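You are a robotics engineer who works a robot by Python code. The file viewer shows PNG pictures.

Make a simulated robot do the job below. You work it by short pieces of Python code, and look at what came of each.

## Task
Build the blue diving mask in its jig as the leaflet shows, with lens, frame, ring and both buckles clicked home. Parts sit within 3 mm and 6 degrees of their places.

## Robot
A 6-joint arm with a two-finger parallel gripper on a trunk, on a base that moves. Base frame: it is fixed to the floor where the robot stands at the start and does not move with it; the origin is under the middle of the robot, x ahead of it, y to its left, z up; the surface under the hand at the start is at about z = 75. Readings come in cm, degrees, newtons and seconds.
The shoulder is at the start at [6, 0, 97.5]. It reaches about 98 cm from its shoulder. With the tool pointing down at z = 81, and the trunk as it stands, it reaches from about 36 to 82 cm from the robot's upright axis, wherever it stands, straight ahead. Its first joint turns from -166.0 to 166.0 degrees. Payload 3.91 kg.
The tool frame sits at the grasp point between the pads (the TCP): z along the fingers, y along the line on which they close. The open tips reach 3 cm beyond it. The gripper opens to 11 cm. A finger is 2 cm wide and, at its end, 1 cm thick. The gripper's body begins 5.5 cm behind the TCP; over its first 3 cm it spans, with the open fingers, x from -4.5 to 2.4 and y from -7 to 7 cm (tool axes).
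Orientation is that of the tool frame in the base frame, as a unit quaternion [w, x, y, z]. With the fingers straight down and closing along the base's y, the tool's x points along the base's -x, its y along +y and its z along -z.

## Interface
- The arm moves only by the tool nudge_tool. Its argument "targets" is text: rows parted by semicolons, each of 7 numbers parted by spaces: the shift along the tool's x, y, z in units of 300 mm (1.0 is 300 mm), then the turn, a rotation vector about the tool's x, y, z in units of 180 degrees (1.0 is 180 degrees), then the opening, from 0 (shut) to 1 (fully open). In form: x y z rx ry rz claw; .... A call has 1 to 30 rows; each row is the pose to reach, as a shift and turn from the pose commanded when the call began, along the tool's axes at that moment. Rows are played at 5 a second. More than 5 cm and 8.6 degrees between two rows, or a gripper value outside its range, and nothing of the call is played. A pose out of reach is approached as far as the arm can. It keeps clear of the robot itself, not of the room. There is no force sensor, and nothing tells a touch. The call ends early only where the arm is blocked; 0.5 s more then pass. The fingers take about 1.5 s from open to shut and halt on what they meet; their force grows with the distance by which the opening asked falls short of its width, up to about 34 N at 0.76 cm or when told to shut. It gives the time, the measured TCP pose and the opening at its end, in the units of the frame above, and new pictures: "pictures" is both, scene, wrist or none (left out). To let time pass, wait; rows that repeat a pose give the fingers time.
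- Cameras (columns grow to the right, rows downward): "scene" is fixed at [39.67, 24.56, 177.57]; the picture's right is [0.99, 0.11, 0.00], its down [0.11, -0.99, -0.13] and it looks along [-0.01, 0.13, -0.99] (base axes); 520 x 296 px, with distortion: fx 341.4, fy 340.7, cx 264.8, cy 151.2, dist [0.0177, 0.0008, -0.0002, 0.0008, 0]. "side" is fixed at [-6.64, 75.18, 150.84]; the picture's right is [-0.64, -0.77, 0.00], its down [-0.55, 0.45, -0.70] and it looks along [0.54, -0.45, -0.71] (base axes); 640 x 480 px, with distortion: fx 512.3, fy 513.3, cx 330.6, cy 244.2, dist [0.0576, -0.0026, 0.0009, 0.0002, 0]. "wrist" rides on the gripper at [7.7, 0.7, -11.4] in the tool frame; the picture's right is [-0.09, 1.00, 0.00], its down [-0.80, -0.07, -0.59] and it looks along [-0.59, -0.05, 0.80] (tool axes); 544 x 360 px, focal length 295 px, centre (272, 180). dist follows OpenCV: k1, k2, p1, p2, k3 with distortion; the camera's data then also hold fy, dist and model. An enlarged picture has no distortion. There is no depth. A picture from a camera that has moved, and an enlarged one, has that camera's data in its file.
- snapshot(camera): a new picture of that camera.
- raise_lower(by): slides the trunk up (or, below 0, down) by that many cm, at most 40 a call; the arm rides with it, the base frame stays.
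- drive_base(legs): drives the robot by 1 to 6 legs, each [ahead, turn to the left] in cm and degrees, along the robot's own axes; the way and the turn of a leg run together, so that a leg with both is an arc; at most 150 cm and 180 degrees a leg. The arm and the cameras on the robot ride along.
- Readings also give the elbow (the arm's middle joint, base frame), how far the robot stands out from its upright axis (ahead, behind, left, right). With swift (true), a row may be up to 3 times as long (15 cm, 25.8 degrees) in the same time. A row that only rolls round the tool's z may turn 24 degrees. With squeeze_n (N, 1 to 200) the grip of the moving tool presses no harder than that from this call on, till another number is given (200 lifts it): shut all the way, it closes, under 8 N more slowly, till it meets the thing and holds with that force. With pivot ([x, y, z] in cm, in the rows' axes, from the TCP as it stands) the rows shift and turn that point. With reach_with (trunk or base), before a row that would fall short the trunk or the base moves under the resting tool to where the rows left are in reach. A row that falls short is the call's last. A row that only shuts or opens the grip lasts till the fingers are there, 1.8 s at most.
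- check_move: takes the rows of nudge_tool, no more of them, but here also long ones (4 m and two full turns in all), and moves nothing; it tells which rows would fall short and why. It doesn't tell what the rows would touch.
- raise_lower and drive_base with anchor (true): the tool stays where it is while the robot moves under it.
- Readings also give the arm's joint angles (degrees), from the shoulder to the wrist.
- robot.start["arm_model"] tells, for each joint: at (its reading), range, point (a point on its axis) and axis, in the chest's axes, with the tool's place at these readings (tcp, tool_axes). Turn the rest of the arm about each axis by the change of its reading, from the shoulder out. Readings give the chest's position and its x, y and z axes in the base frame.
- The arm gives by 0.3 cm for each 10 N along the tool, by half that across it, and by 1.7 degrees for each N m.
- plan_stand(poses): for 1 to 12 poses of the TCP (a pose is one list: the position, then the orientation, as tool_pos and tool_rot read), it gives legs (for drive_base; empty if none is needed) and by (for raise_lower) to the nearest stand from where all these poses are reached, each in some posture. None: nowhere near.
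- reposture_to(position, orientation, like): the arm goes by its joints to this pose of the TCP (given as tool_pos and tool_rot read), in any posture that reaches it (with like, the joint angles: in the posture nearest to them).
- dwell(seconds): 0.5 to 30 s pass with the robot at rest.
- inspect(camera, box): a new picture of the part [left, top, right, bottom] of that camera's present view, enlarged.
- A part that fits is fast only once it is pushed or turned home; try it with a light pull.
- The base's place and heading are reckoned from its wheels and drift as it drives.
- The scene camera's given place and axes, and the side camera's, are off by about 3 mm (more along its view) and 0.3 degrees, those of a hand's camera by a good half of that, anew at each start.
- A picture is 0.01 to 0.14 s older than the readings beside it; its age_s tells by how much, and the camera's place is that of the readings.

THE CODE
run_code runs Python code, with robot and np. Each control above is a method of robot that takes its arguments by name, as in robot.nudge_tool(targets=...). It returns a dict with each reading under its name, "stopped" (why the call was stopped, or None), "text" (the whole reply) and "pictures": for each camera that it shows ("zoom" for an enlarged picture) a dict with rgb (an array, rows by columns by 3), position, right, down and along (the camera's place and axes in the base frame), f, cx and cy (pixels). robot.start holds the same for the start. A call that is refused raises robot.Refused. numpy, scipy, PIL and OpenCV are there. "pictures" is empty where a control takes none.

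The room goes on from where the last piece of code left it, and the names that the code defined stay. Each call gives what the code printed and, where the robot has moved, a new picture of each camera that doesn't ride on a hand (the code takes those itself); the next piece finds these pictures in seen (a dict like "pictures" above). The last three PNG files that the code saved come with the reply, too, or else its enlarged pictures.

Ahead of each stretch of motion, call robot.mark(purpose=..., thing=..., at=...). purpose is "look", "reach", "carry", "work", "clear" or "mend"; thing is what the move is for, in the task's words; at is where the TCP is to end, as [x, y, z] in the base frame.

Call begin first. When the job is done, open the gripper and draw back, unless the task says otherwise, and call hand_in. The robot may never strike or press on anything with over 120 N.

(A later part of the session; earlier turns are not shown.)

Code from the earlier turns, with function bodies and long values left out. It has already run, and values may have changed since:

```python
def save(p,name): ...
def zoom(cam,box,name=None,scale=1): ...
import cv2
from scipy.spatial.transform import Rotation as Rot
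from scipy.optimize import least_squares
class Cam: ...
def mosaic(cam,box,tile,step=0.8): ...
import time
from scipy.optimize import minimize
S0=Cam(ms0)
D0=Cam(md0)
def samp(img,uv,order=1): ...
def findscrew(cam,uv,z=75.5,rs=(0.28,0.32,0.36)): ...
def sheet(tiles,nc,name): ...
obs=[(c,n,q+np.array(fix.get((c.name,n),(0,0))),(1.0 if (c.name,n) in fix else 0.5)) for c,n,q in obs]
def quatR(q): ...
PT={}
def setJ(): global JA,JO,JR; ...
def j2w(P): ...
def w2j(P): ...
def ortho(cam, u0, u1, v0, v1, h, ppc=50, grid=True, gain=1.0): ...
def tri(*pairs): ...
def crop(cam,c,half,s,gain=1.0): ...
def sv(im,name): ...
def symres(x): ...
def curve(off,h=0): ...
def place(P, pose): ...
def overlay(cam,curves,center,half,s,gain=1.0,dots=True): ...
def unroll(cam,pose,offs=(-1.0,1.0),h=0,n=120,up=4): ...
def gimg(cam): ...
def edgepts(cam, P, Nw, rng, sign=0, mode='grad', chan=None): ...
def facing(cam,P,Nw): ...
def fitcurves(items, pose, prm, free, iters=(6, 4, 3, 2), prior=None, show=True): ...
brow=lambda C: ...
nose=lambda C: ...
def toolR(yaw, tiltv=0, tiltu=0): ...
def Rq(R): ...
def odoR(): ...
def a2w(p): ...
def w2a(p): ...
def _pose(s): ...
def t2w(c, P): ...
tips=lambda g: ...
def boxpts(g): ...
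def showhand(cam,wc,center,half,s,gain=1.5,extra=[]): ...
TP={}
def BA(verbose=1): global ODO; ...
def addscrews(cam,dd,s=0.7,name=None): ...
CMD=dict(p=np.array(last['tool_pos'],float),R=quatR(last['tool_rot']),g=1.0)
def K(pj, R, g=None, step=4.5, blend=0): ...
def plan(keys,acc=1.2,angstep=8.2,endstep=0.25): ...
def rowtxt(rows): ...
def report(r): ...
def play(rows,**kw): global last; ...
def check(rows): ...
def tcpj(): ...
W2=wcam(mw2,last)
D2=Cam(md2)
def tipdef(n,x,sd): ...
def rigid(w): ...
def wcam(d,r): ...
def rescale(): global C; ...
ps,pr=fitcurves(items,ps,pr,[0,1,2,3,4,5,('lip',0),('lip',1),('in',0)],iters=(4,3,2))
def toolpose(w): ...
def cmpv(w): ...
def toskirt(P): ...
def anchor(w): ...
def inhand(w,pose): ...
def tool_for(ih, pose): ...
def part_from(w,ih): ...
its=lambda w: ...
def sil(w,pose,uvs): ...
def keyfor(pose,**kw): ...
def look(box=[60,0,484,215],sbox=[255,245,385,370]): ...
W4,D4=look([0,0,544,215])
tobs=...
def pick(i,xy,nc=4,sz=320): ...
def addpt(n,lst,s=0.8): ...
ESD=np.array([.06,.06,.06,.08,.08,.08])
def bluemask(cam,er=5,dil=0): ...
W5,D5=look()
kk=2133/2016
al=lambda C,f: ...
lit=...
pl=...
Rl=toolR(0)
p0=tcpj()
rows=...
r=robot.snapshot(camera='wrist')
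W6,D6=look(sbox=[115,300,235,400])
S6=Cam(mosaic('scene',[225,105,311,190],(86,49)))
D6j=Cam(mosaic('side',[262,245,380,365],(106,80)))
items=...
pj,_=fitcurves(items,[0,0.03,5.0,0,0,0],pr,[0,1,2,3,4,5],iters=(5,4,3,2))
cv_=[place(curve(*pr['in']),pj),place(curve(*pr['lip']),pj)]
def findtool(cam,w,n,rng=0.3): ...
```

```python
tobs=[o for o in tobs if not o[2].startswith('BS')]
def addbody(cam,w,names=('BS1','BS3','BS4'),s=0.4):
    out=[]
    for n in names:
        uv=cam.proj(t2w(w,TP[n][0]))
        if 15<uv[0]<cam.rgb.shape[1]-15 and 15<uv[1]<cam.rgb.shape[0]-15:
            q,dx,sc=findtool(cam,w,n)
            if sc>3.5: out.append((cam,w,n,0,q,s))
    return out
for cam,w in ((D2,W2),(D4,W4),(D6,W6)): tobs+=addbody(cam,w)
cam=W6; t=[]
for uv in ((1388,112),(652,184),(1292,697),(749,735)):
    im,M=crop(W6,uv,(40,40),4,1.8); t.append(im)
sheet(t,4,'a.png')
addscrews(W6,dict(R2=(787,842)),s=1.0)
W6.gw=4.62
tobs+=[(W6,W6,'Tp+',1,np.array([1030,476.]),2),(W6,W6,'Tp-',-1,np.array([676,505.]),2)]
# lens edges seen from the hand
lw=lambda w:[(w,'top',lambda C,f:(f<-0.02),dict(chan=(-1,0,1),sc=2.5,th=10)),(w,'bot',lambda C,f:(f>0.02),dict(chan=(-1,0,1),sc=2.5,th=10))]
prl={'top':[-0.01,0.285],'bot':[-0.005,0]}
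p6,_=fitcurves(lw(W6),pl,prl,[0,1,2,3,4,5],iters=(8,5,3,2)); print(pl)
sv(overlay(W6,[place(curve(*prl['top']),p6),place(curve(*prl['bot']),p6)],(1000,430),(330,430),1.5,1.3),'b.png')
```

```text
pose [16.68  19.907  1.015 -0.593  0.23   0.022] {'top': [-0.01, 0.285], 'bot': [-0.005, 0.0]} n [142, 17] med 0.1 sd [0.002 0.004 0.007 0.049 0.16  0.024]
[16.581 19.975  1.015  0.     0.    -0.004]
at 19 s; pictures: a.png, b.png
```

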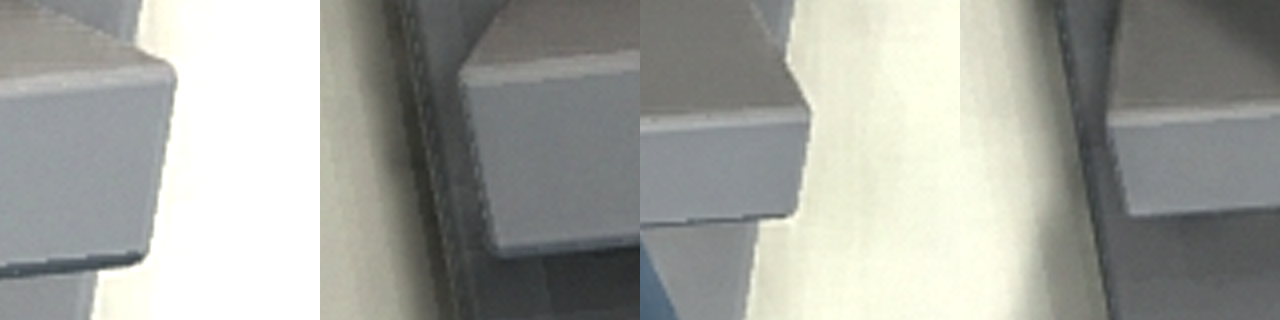

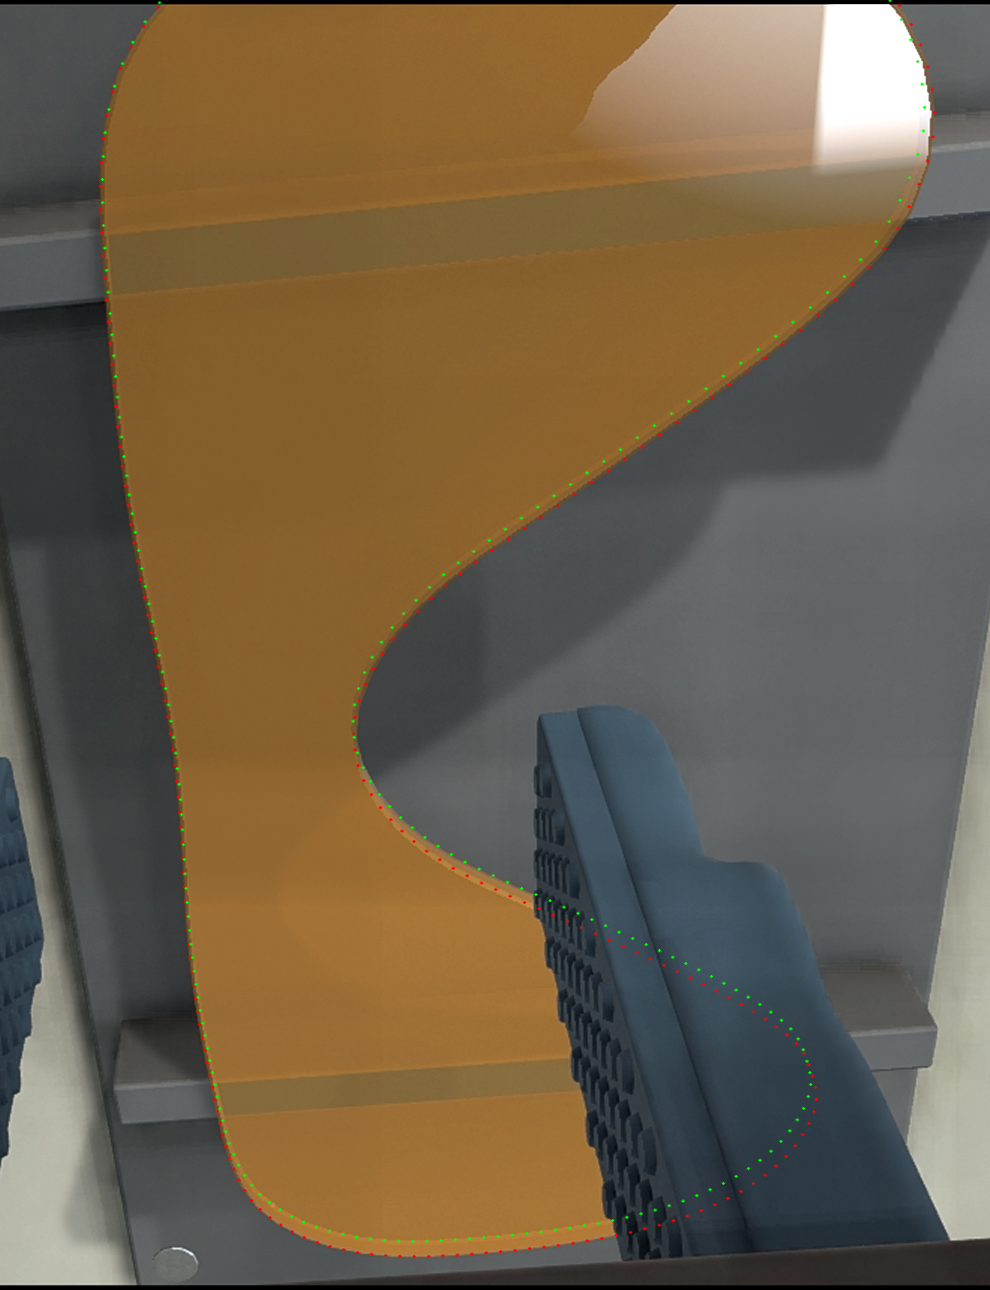

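```python
def pseudo(w,seen_pose,true_pose,s=0.7,P=None):
    if P is None: P=np.array([[3,-5,0],[-3,-5,0],[3,5,0],[-3,5,0],[2,0,0],[0,-2,0.]])
    return [(j2w(a),w.proj(j2w(b)),s) for a,b in zip(place(P,true_pose),place(P,seen_pose))]
def locate(w,pts=[],tool=[],esd=ESD,show=True):
    def res(x):
        w.e=x.copy(); r=[x/esd]
        for P,q,s in pts: r.append((w.proj(P)-q)/s)
        for cam,_,n,sd,q,s in tool: r.append((cam.proj(t2w(w,TP[n][0]+[0,sd*w.gw/2,0]))-q)/s)
        return np.concatenate(r)
    o=least_squares(res,w.e.copy(),loss='soft_l1',f_scale=2); w.e=o.x.copy()
    if show: print('res',o.fun[6:].round(1)); cmpv(w)
ps6=pseudo(W6,p6,pl)
W6.esd=np.array([.15,.15,.15,.3,.3,.3])
locate(W6,ps6+[(PT['R2'],obs[-1][2],1.0)],addbody(D6,W6),W6.esd)
anchor(W6)
gl=np.array([pl[0]+2.28,pl[1],4.05])
rows=plan([K(gl,toolR(0),g=3.3/11.03,step=0.7)])
r=play(rows,squeeze_n=200)
W7,D7=look([200,60,400,215],sbox=[115,300,235,400])
p7,_=fitcurves(lw(W7),pl,prl,[0,1,2,3,4,5],iters=(8,5,3,2))
locate(W7,pseudo(W7,p7,pl),addbody(D7,W7))
sv(showhand(D7,W7,(300,230),(220,190),2.5),'a.png'); sv(W7.rgb,'b.png')
```

```text
res [ 0.5  0.3 -0.5  0.1  0.1  0.8 -0.3 -0.5  0.3  0.3  0.2  0.  -0.4 -2.7  0.7  0.6 -0.9  0. ]
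vis [18.894 19.899  6.105] read [ 0.234 -0.011  0.032] [-0.71  0.12  0.02] cam [-0.048 -0.024 -0.046] [-0.33 -0.2   0.  ] cmd [-0.033  0.077  0.195] [-0.36 -0.2   0.09]
t 20.2 stopped None grip 3.27 TCP jig [18.818 19.951  4.077] meas-cmd (jig axes) [-0.042 -0.025  0.027] rot [-0.442 -0.167 -0.136] J [3.6, 54.2, 0.0, 69.4, -0.5, 56.5, -55.3] trunk [-40.0, 21.0]
pose [16.618 19.96   0.987 -0.139 -0.072 -0.001] {'top': [-0.01, 0.285], 'bot': [-0.005, 0.0]} n [92, 17] med 0.1 sd [0.002 0.01  0.017 0.105 0.183 0.033]
res [ 0.9  1.1 -0.6  1.3  0.4 -1.2 -0.5 -1.   0.4 -0.3  0.1  0.3  0.1  0.3  0.5  1.4 -1.3  0.8]
vis [18.83  19.934  4.136] read [-0.012  0.017 -0.058] [-0.19 -0.04  0.05] cam [ 0.074 -0.    -0.053] [-0.22 -0.07 -0.05] cmd [ 0.031  0.042 -0.086] [0.26 0.12 0.18]
at 20 s; pictures: scene, side, a.png, b.png
```

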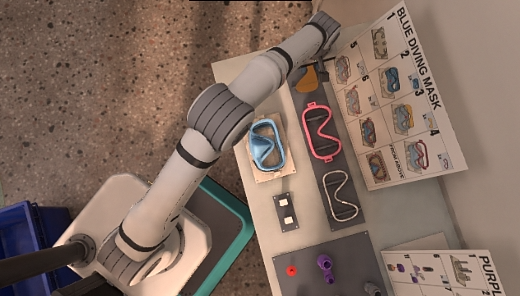

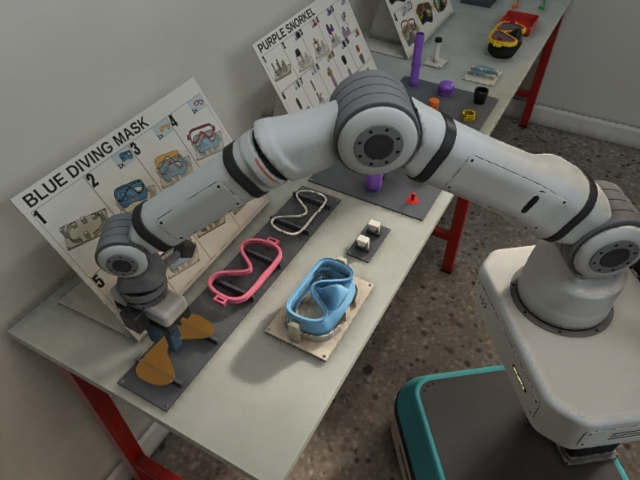

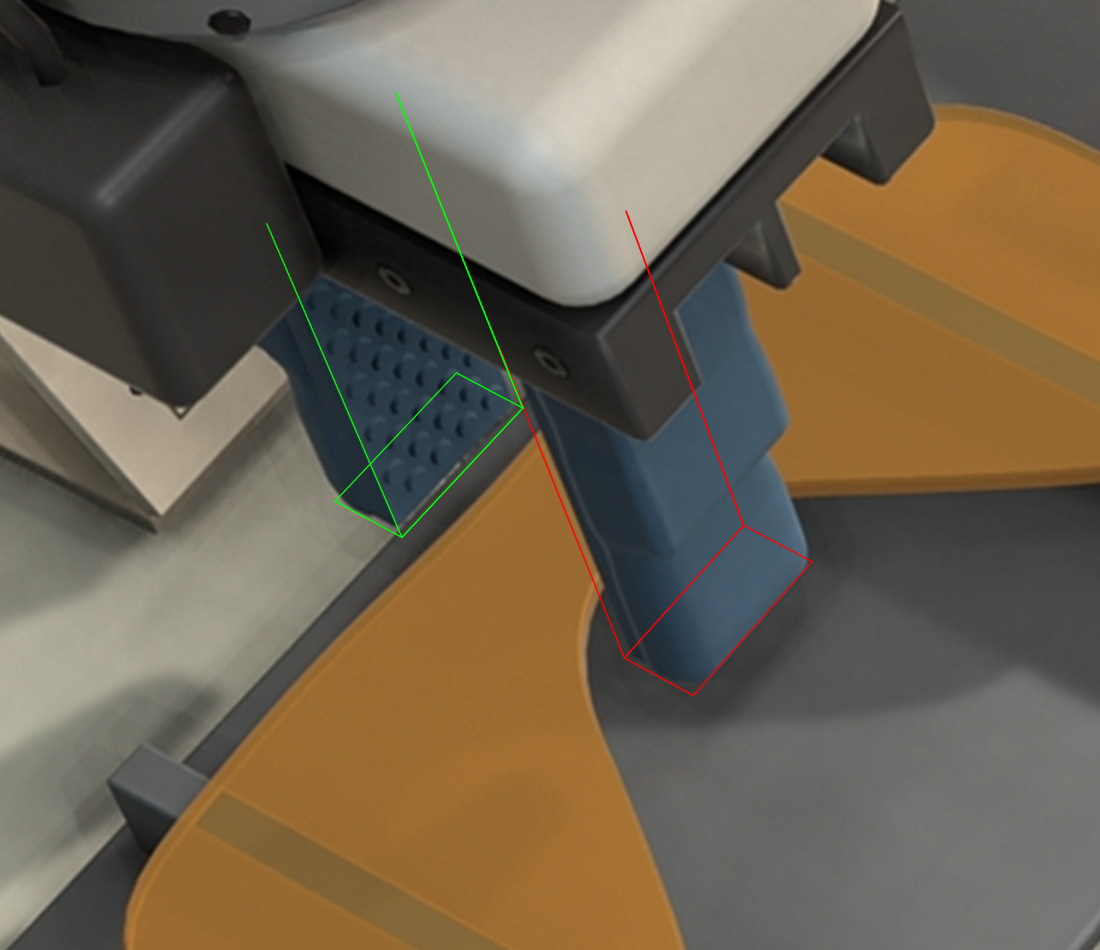

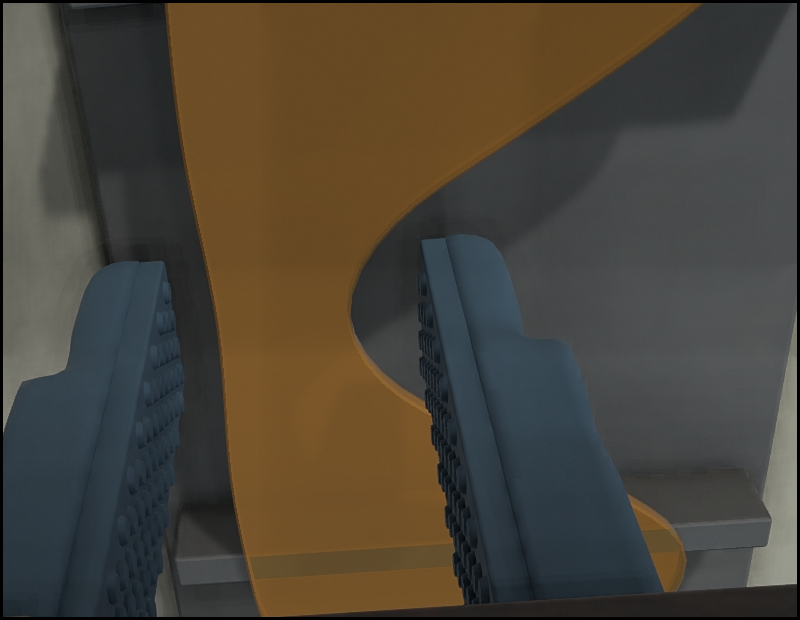

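```python
def shift(dj,drot=(0,0,0)):
    p=CMD['p']+odoR().T@JR@np.array(dj,float); Rw=odoR().T@JR
    R=Rw@Rot.from_rotvec(np.radians(drot)).as_matrix()@Rw.T@CMD['R']
    return p,R
p,R=shift([0.02,0.03,-0.12],(0.2,0.1,0.1))
r=play([(p,R,CMD['g']),(p,R,0.0)],squeeze_n=9)
time.sleep(1.0)
W8,D8=look([160,0,420,215],sbox=[115,300,235,400])
p8,_=fitcurves(lw(W8),pl,prl,[0,1,2,3,4,5],iters=(8,5,3,2))
locate(W8,pseudo(W8,p8,pl),addbody(D8,W8))
ih=inhand(W8,pl); print(ih)
sv(showhand(D8,W8,(300,230),(220,190),2.5),'a.png'); sv(W8.rgb,'b.png')
```

```text
t 21.7 stopped None grip 1.85 TCP jig [18.862 20.16   4.157] meas-cmd (jig axes) [-0.019  0.155  0.227] rot [-0.64  -0.27  -0.236] J [3.6, 54.4, 0.0, 69.1, -0.5, 56.6, -55.2] trunk [-40.0, 21.0]
pose [16.369 20.008  1.099 -0.187  0.472 -0.174] {'top': [-0.01, 0.285], 'bot': [-0.005, 0.0]} n [114, 21] med 0.1 sd [0.001 0.003 0.007 0.064 0.151 0.021]
res [-2.4  0.1  1.4 -0.1 -0.9 -0.1 -0.1  0.9 -1.3  0.8 -0.8  0.9 -4.1 -4.2 -0.5 -0.  -1.5  0.4]
vis [19.023 20.039  4.056] read [-0.161  0.121  0.102] [-0.5   0.66 -0.12] cam [-0.166 -0.045  0.094] [-0.4   0.68 -0.16] cmd [-0.142 -0.034 -0.126] [0.15 0.92 0.12]
(array([0.067, 2.485, 3.005]), array([[-0.   , -1.   , -0.001],
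       [-1.   ,  0.   , -0.014],
       [ 0.014,  0.001, -1.   ]]))
at 22 s; pictures: scene, side, a.png, b.png
```

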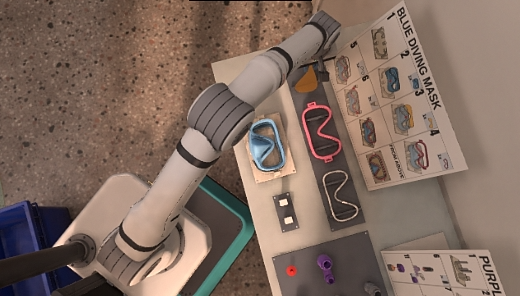

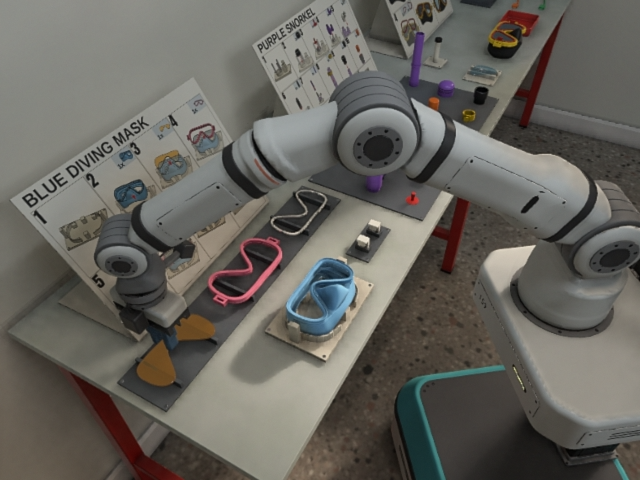

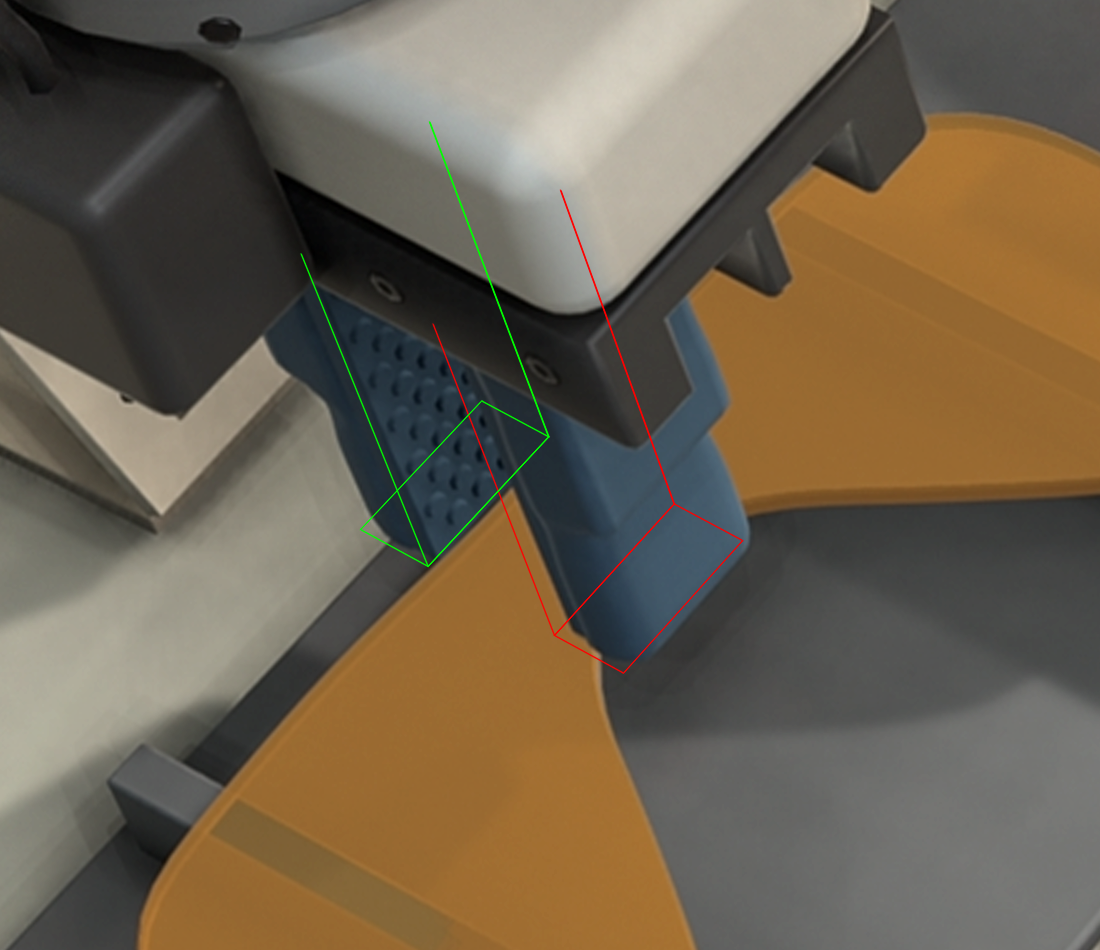

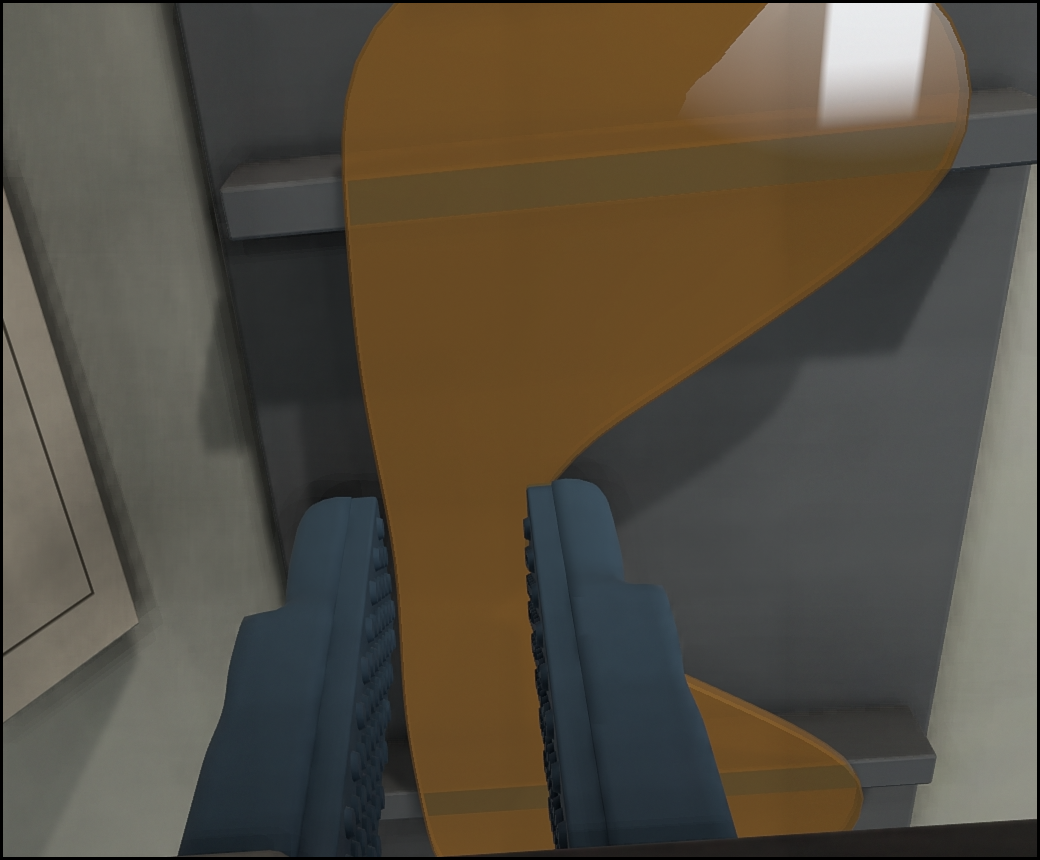

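```python
zr=JO[2]+1.0
def corners(cam,uvs,name,s=4):
    t=[crop(cam,uv,(40,40),s,1.8)[0] for uv in uvs]; sheet(t,len(t),name)
corners(W8,[(227,213),(933,767)],'a.png')
c6=[np.array([652,184])+(np.array([463-320,73])-160)/4,np.array([652,184])+(np.array([494-320,252])-160)/4,np.array([1292,697])+(np.array([808-640,112])-160)/4,np.array([1292,697])+(np.array([796-640,215])-160)/4]
RP=[W6.atz(c,zr) for c in c6]; print(w2j(np.array(RP)))
W8.e[:]=0
print(W8.proj(np.array(RP)))
lD=lambda d:[(d,'top',lambda C,f:(f<0)&(np.abs(C[:,1])>3.5)&~((C[:,1]<0)&(C[:,0]>0)),dict(chan=(-1,0,1),sc=1.5,th=10)),(d,'bot',lambda C,f:(f>0)&(np.abs(C[:,1])>2.5),dict(chan=(-1,0,1),sc=1.5,th=10))]
p8d,_=fitcurves(lD(D8),[16.37,20,1.015,0,0,0],prl,[0,1,5],iters=(5,3,2))
p7d,_=fitcurves(lD(D7),pl,prl,[0,1,5],iters=(5,3,2))
p8,_=fitcurves(lw(W8),p8d,prl,[0,1,2,3,4,5],iters=(8,5,3,2))
locate(W8,pseudo(W8,p8,p8d),addbody(D8,W8))
ih=inhand(W8,p8d); print(ih)
z=zoom('wrist',[245,105,325,165],'b.png',2)
z=zoom('side',[160,325,195,355],'c.png',1.5)
```

```text
[[21.183 15.125  1.   ]
 [21.185 15.672  1.   ]
 [11.712 24.293  1.   ]
 [11.689 24.846  1.   ]]
[[222.568 185.423]
 [231.74  234.829]
 [934.685 752.521]
 [930.894 779.747]]
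pose [16.344 19.995  1.015  0.     0.    -0.235] {'top': [-0.01, 0.285], 'bot': [-0.005, 0.0]} n [38, 87] med 0.16 sd [0.004 0.003 0.048]
pose [16.573 19.979  1.015  0.     0.    -0.041] {'top': [-0.01, 0.285], 'bot': [-0.005, 0.0]} n [38, 87] med 0.17 sd [0.004 0.003 0.051]
pose [16.369 20.009  1.099 -0.173  0.492 -0.171] {'top': [-0.01, 0.285], 'bot': [-0.005, 0.0]} n [114, 21] med 0.1 sd [0.001 0.003 0.007 0.065 0.152 0.021]
res [ 2.3  1.2 -1.8  0.8  0.7 -0.2 -1.3 -3.2  1.2 -0.2  0.7 -0.4  0.5  0.8  1.   1.3 -0.7  0.7]
vis [18.85  20.038  4.119] read [0.012 0.122 0.038] [-0.18 -0.08  0.03] cam [ 0.006 -0.044  0.03 ] [-0.08 -0.06 -0.  ] cmd [ 0.031 -0.033 -0.189] [0.46 0.18 0.27]
(array([0.036, 2.509, 3.101]), array([[ 0.001, -1.   ,  0.005],
       [-1.   , -0.001, -0.001],
       [ 0.001, -0.005, -1.   ]]))
at 22 s; pictures: a.png, b.png, c.png
```

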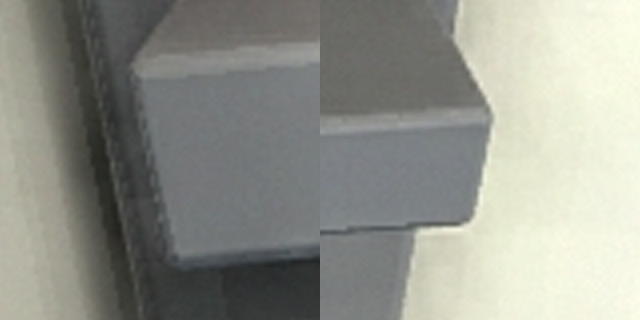

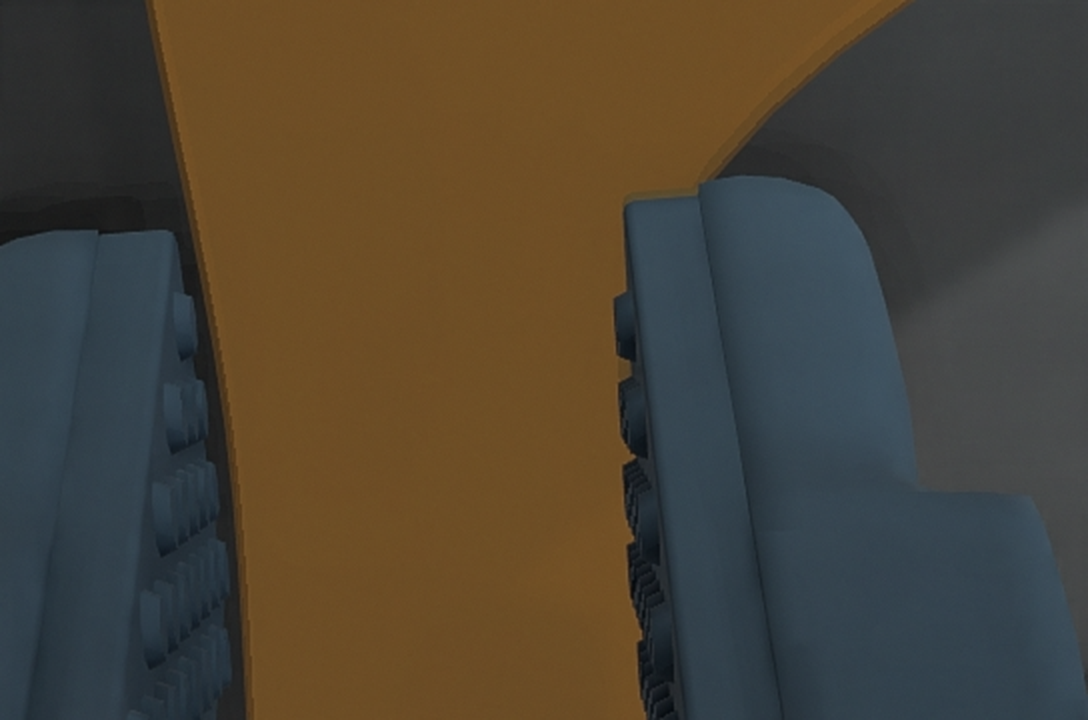

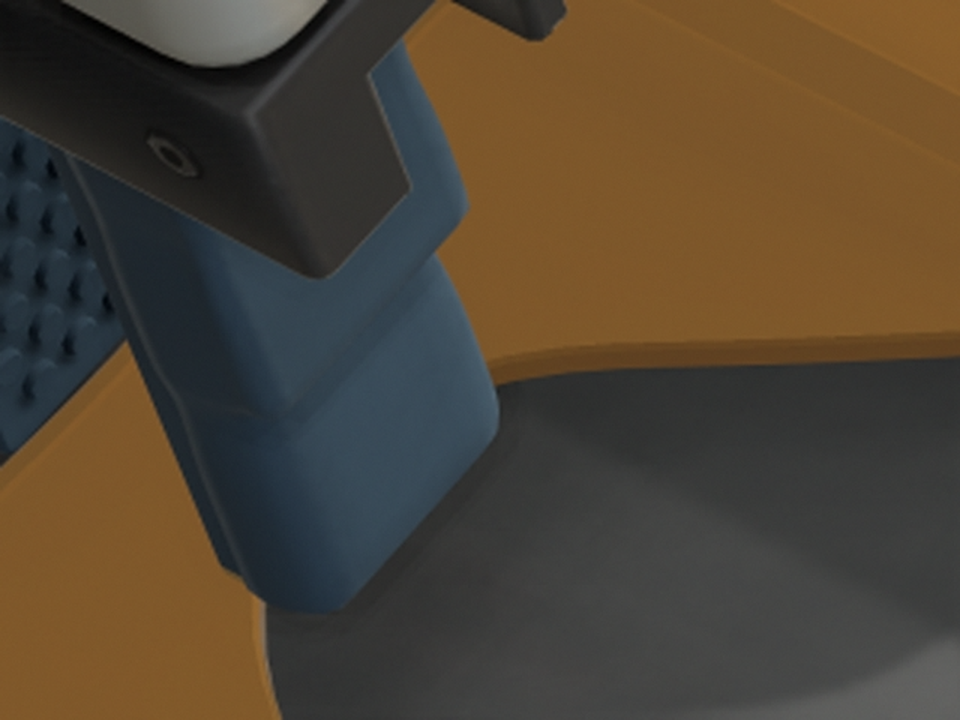

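```python
robot.mark(purpose='carry',thing='lens',at=[float(a) for a in w2a(j2w([2.45,0.1,8.4]))])
p,R=shift([0,0,1.4])
r=play(plan([dict(p=p,R=R,g=0.0,step=0.6,blend=0)]))
W9,D9=look([160,0,420,215],sbox=[115,300,235,400])
p9=part_from(W9,ih); print(p9)
p9,_=fitcurves(lw(W9),p9,prl,[0,1,2,3,4,5],iters=(10,8,5,3,2))
print(inhand(W9,p9))
sv(overlay(W9,[place(curve(*prl['top']),p9),place(curve(*prl['bot']),p9)],(600,430),(440,430),1.2,1.3),'a.png')
sv(overlay(D9,[place(curve(*prl['top']),p9),place(curve(*prl['bot']),p9)],(360,300),(300,260),2,1.3),'b.png')
```

```text
t 22.8 stopped None grip 1.84 TCP jig [18.904 20.002  5.357] meas-cmd (jig axes) [ 0.024 -0.004  0.027] rot [-0.64  -0.27  -0.236] J [3.6, 53.3, 0.0, 69.1, -0.5, 57.8, -55.3] trunk [-40.0, 21.0]
[16.365 19.991  2.264 -0.192 -0.049 -0.174]
pose [16.376 19.973  2.318 -0.221  0.488 -0.126] {'top': [-0.01, 0.285], 'bot': [-0.005, 0.0]} n [114, 21] med 0.1 sd [0.001 0.003 0.008 0.065 0.152 0.021]
(array([0.054, 2.498, 3.047]), array([[ 0.   , -1.   ,  0.004],
       [-1.   , -0.   , -0.011],
       [ 0.011, -0.004, -1.   ]]))
at 23 s; pictures: scene, side, a.png, b.png
```

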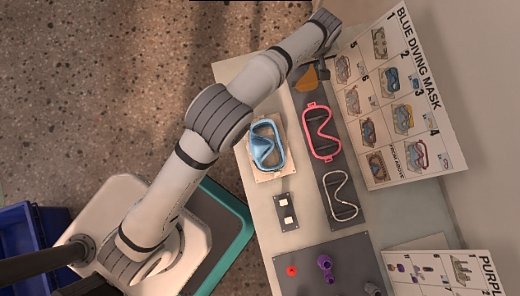

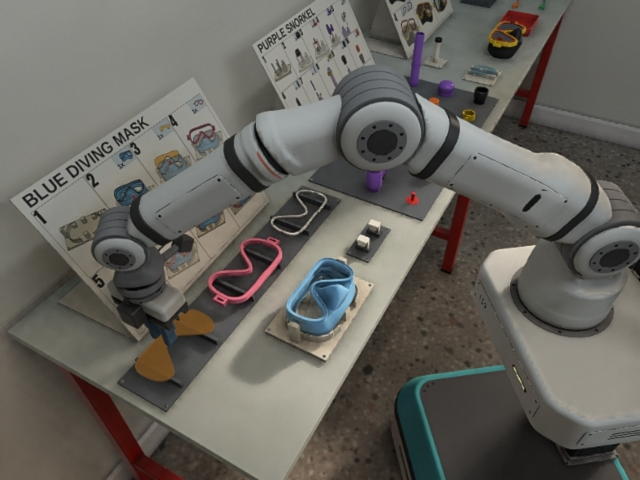

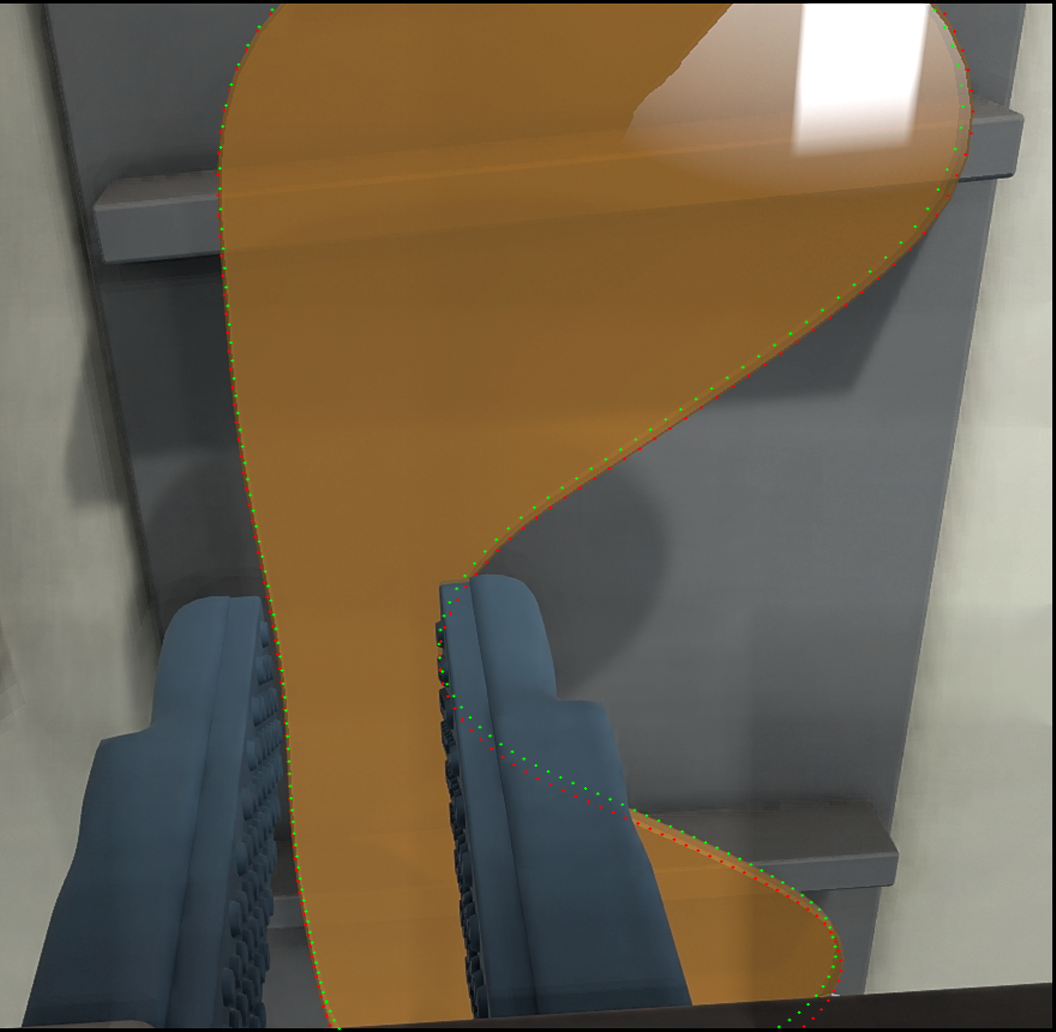

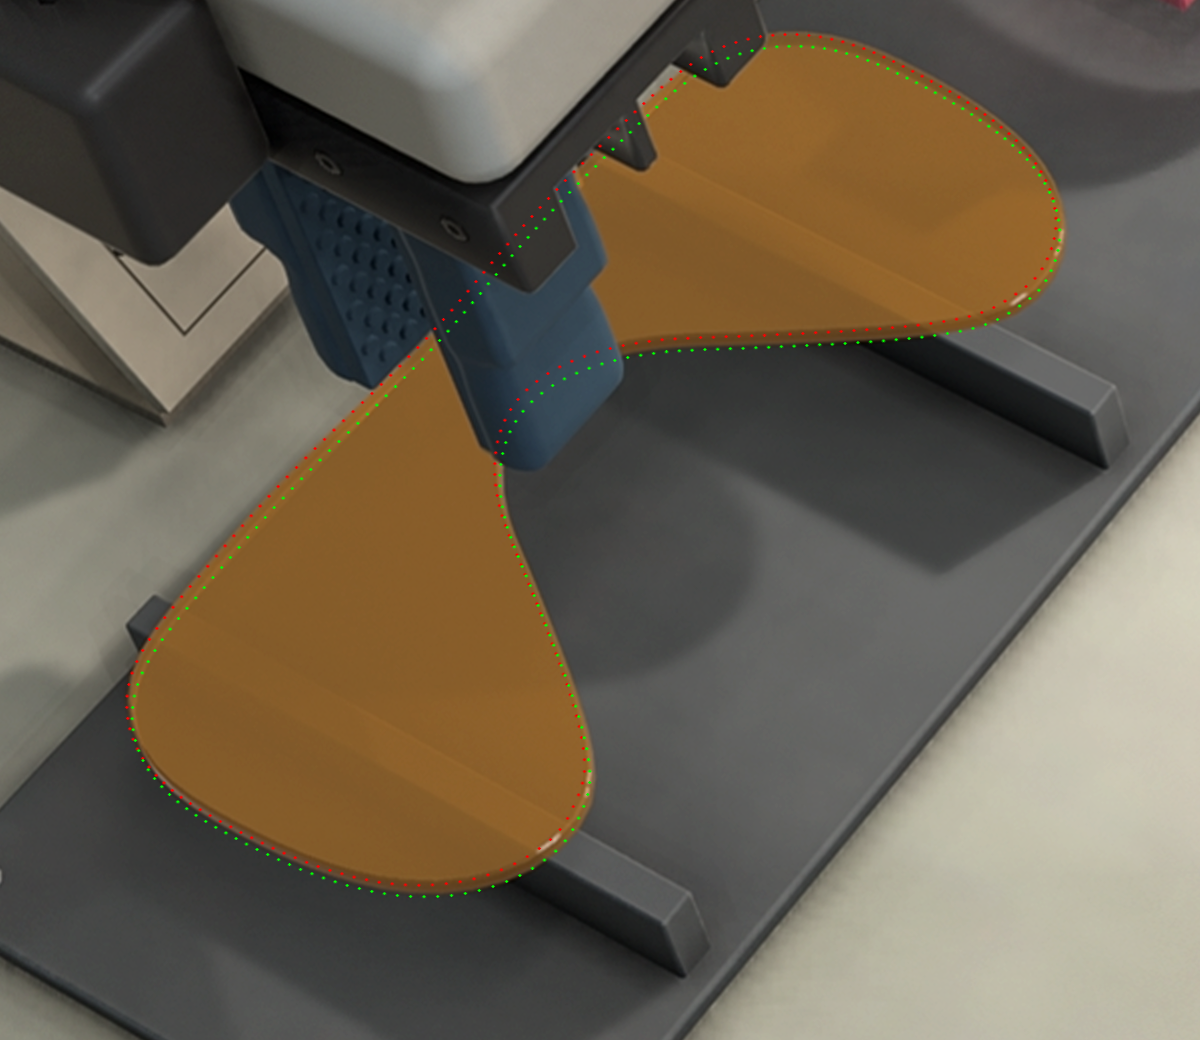

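```python
ihw=inhand(W9,p9)
pjl=pj.copy()
def above(pose,dz,du=0,dv=0):
    q=np.array(pose,float); q[:3]=place(np.array([du,dv,dz]),pose); return q
rows=plan([keyfor([15.5,19,8.5,0,0,0],step=2.5,blend=4),keyfor(above(pj,4.0),step=3.5,blend=2.5),keyfor(above(pj,0.85),step=1.2)],acc=0.8)
check(rows)
r=play(rows)
W10,D10=look([130,0,450,215],sbox=[262,245,380,365]); S10=Cam(mosaic('scene',[225,120,311,190],(86,49)))
sv(W10.rgb,'a.png'); sv(cv2.resize(D10.rgb,None,fx=1.5,fy=1.5,interpolation=cv2.INTER_CUBIC),'b.png'); sv(cv2.resize(S10.rgb,None,fx=2,fy=2,interpolation=cv2.INTER_CUBIC),'c.png')
```

```text
14 rows; every row is in reach
t 25.9 stopped None grip 1.84 TCP jig [2.55  0.321 9.367] meas-cmd (jig axes) [0.118 0.121 0.217] rot [-0.579 -0.05  -0.252] J [12.3, 22.0, 0.0, 121.6, -2.4, 36.5, -62.4] trunk [-40.0, 21.0]
at 26 s; pictures: scene, side, a.png, b.png, c.png
```

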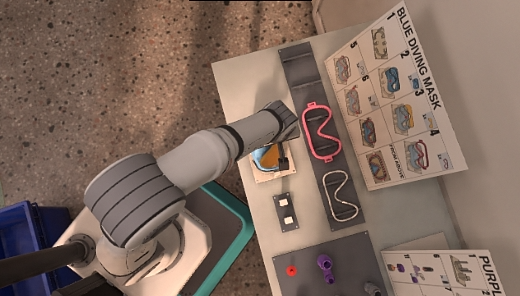

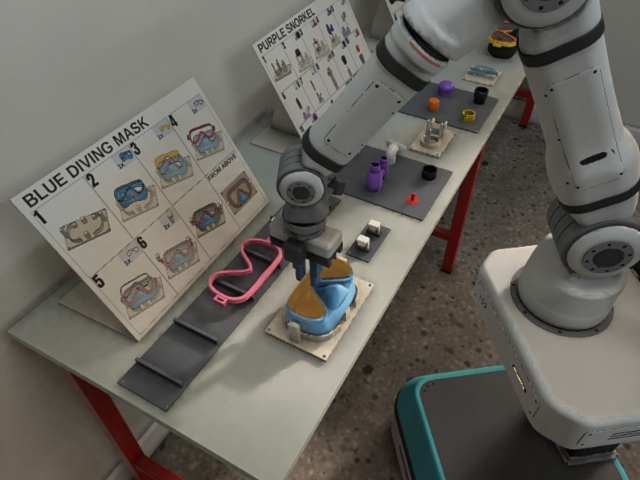

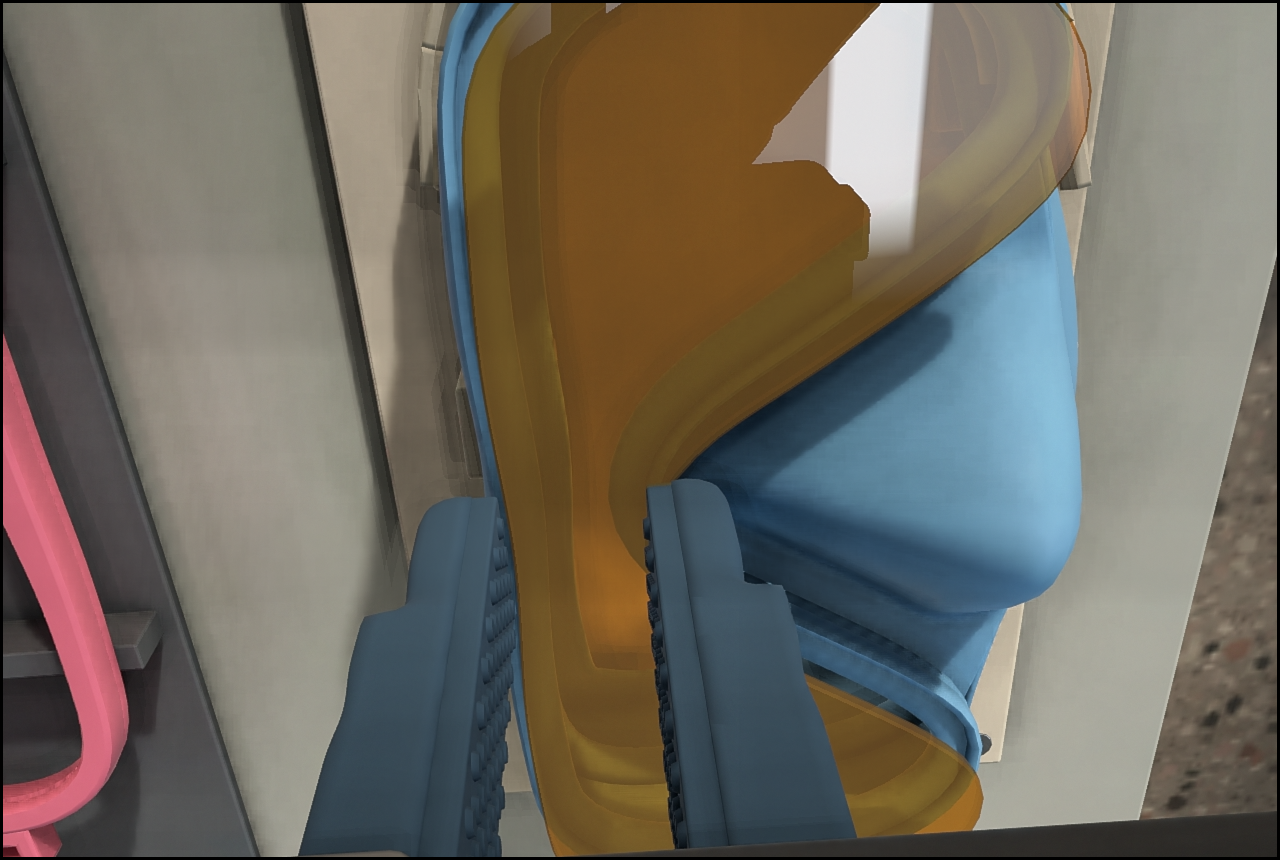

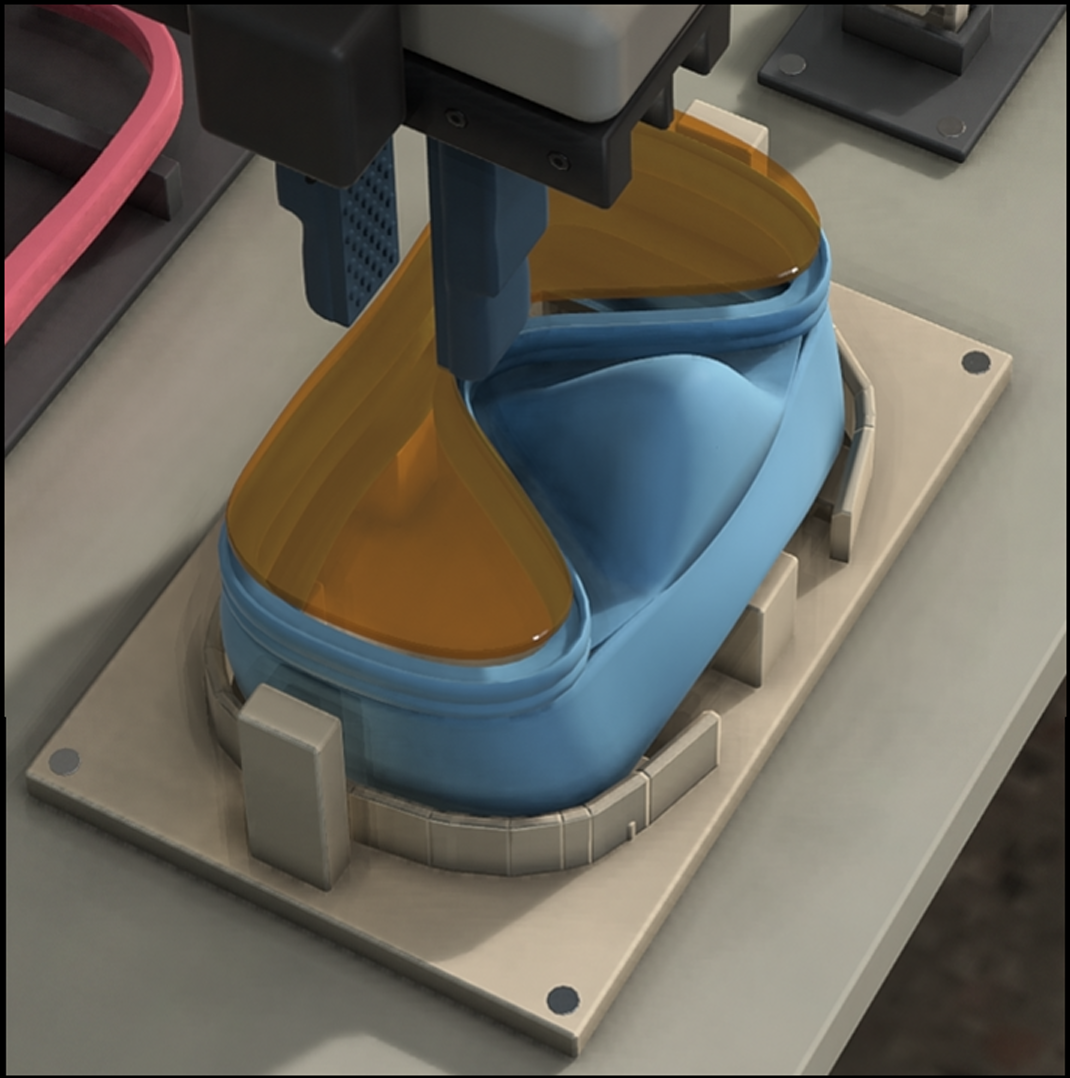

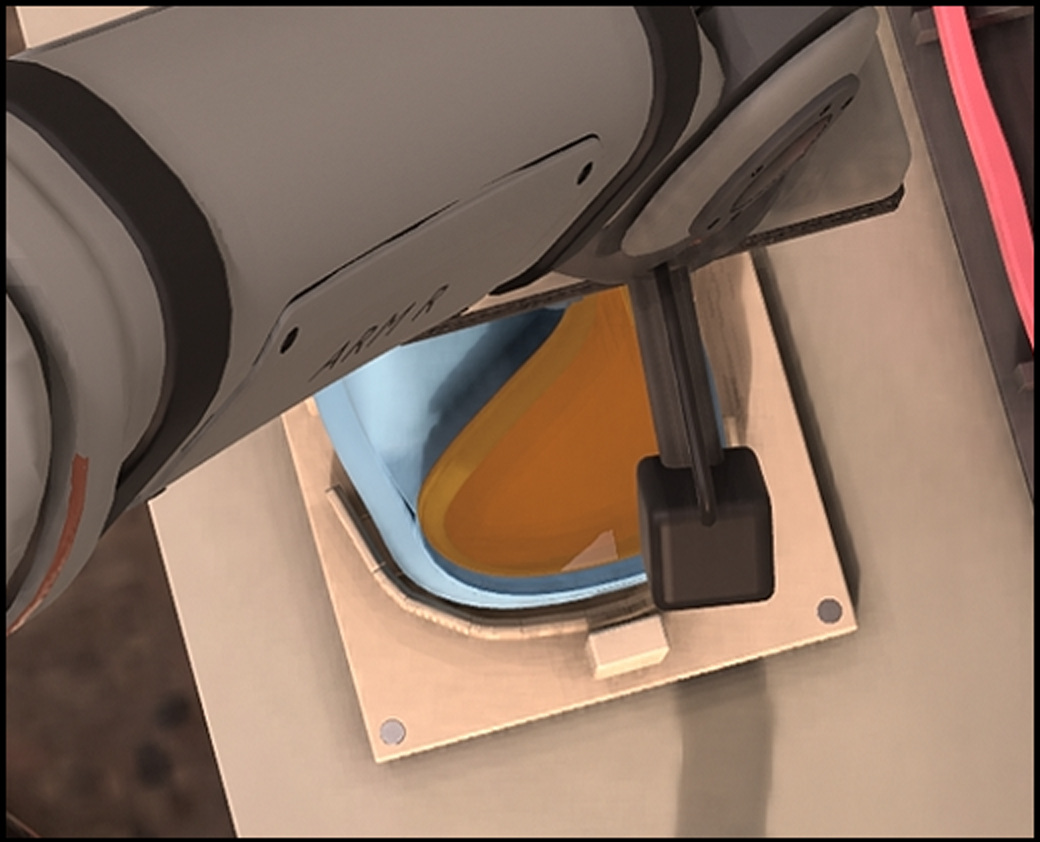

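```python
def lD(d): return [(d,'top',lambda C,f:(f<0)&((C[:,1]>2.5)|((C[:,1]<-3.5)&(C[:,0]<-0.5))),dict(chan=(-1,0,1),sc=1.5,th=10)),(d,'bot',lambda C,f:(f>0)&(np.abs(C[:,1])>2.5),dict(chan=(-1,0,1),sc=1.5,th=10))]
def lS(s): return [(s,'top',lambda C,f:(f<0)&(C[:,1]<-1.5)&(C[:,0]<0.8),dict(chan=(-1,0,1),th=10)),(s,'bot',lambda C,f:(f>0)&(C[:,1]<-1.5)&(C[:,0]<0.8),dict(chan=(-1,0,1),th=10))]
p10=part_from(W10,ih); print('pred',p10)
p10,_=fitcurves(lD(D10)+lS(S10),p10,prl,[0,1,2,5],iters=(6,4,3,2))
p10f,_=fitcurves(lD(D10)+lS(S10),p10,prl,[0,1,2,3,4,5],iters=(3,2))
pw,_=fitcurves(lw(W10),part_from(W10,ihw),prl,[0,1,2,3,4,5],iters=(4,3,2)); print(inhand(W10,pw)[0],ihw[0])
locate(W10,pseudo(W10,part_from(W10,ih),p10f,s=1.5),addbody(D10,W10))
print('lens',part_from(W10,ih),'skirt',pj)
cv_=[place(curve(*prl['top']),p10f),place(curve(*prl['bot']),p10f),place(curve(*pr['lip']),pj)]
sv(overlay(D10,cv_,D10.proj(j2w([0,0,5])),(240,230),2.3,1.2),'a.png')
sv(overlay(W10,cv_,(760,430),(400,430),1.3,1.2),'b.png')
```

```text
pred [ 0.014  0.234  6.23  -1.005 -0.506 -0.113]
pose [-0.116  0.279  6.239 -1.005 -0.506 -0.333] {'top': [-0.01, 0.285], 'bot': [-0.005, 0.0]} n [56, 60, 32, 29] med 0.27 sd [0.006 0.006 0.014 0.085]
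pose [-0.124  0.269  6.262 -1.933 -2.604 -0.143] {'top': [-0.01, 0.285], 'bot': [-0.005, 0.0]} n [56, 71, 33, 28] med 0.28 sd [0.007 0.007 0.014 0.17  0.396 0.11 ]
pose [ 0.024  0.22   6.285 -1.097 -0.104 -0.075] {'top': [-0.01, 0.285], 'bot': [-0.005, 0.0]} n [113, 22] med 0.1 sd [0.001 0.003 0.008 0.065 0.155 0.021]
[0.051 2.498 3.047] [0.054 2.498 3.047]
res [ 0.8  1.6  0.1 -0.6  0.2  0.  -2.1 -5.6  0.7  0.9  0.9 -0.   0.9  0.7 -0.4 -0. ]
vis [2.368 0.376 9.407] read [ 0.182 -0.055 -0.039] [ 0.01 -0.02  0.08] cam [ 0.065 -0.022 -0.064] [ 0.01 -0.04 -0.07] cmd [ 0.064 -0.176 -0.256] [0.59 0.02 0.33]
lens [-0.112  0.273  6.283 -1.014 -0.473 -0.119] skirt [-0.041  0.108  5.177 -0.427 -0.457  0.208]
at 26 s; pictures: a.png, b.png
```

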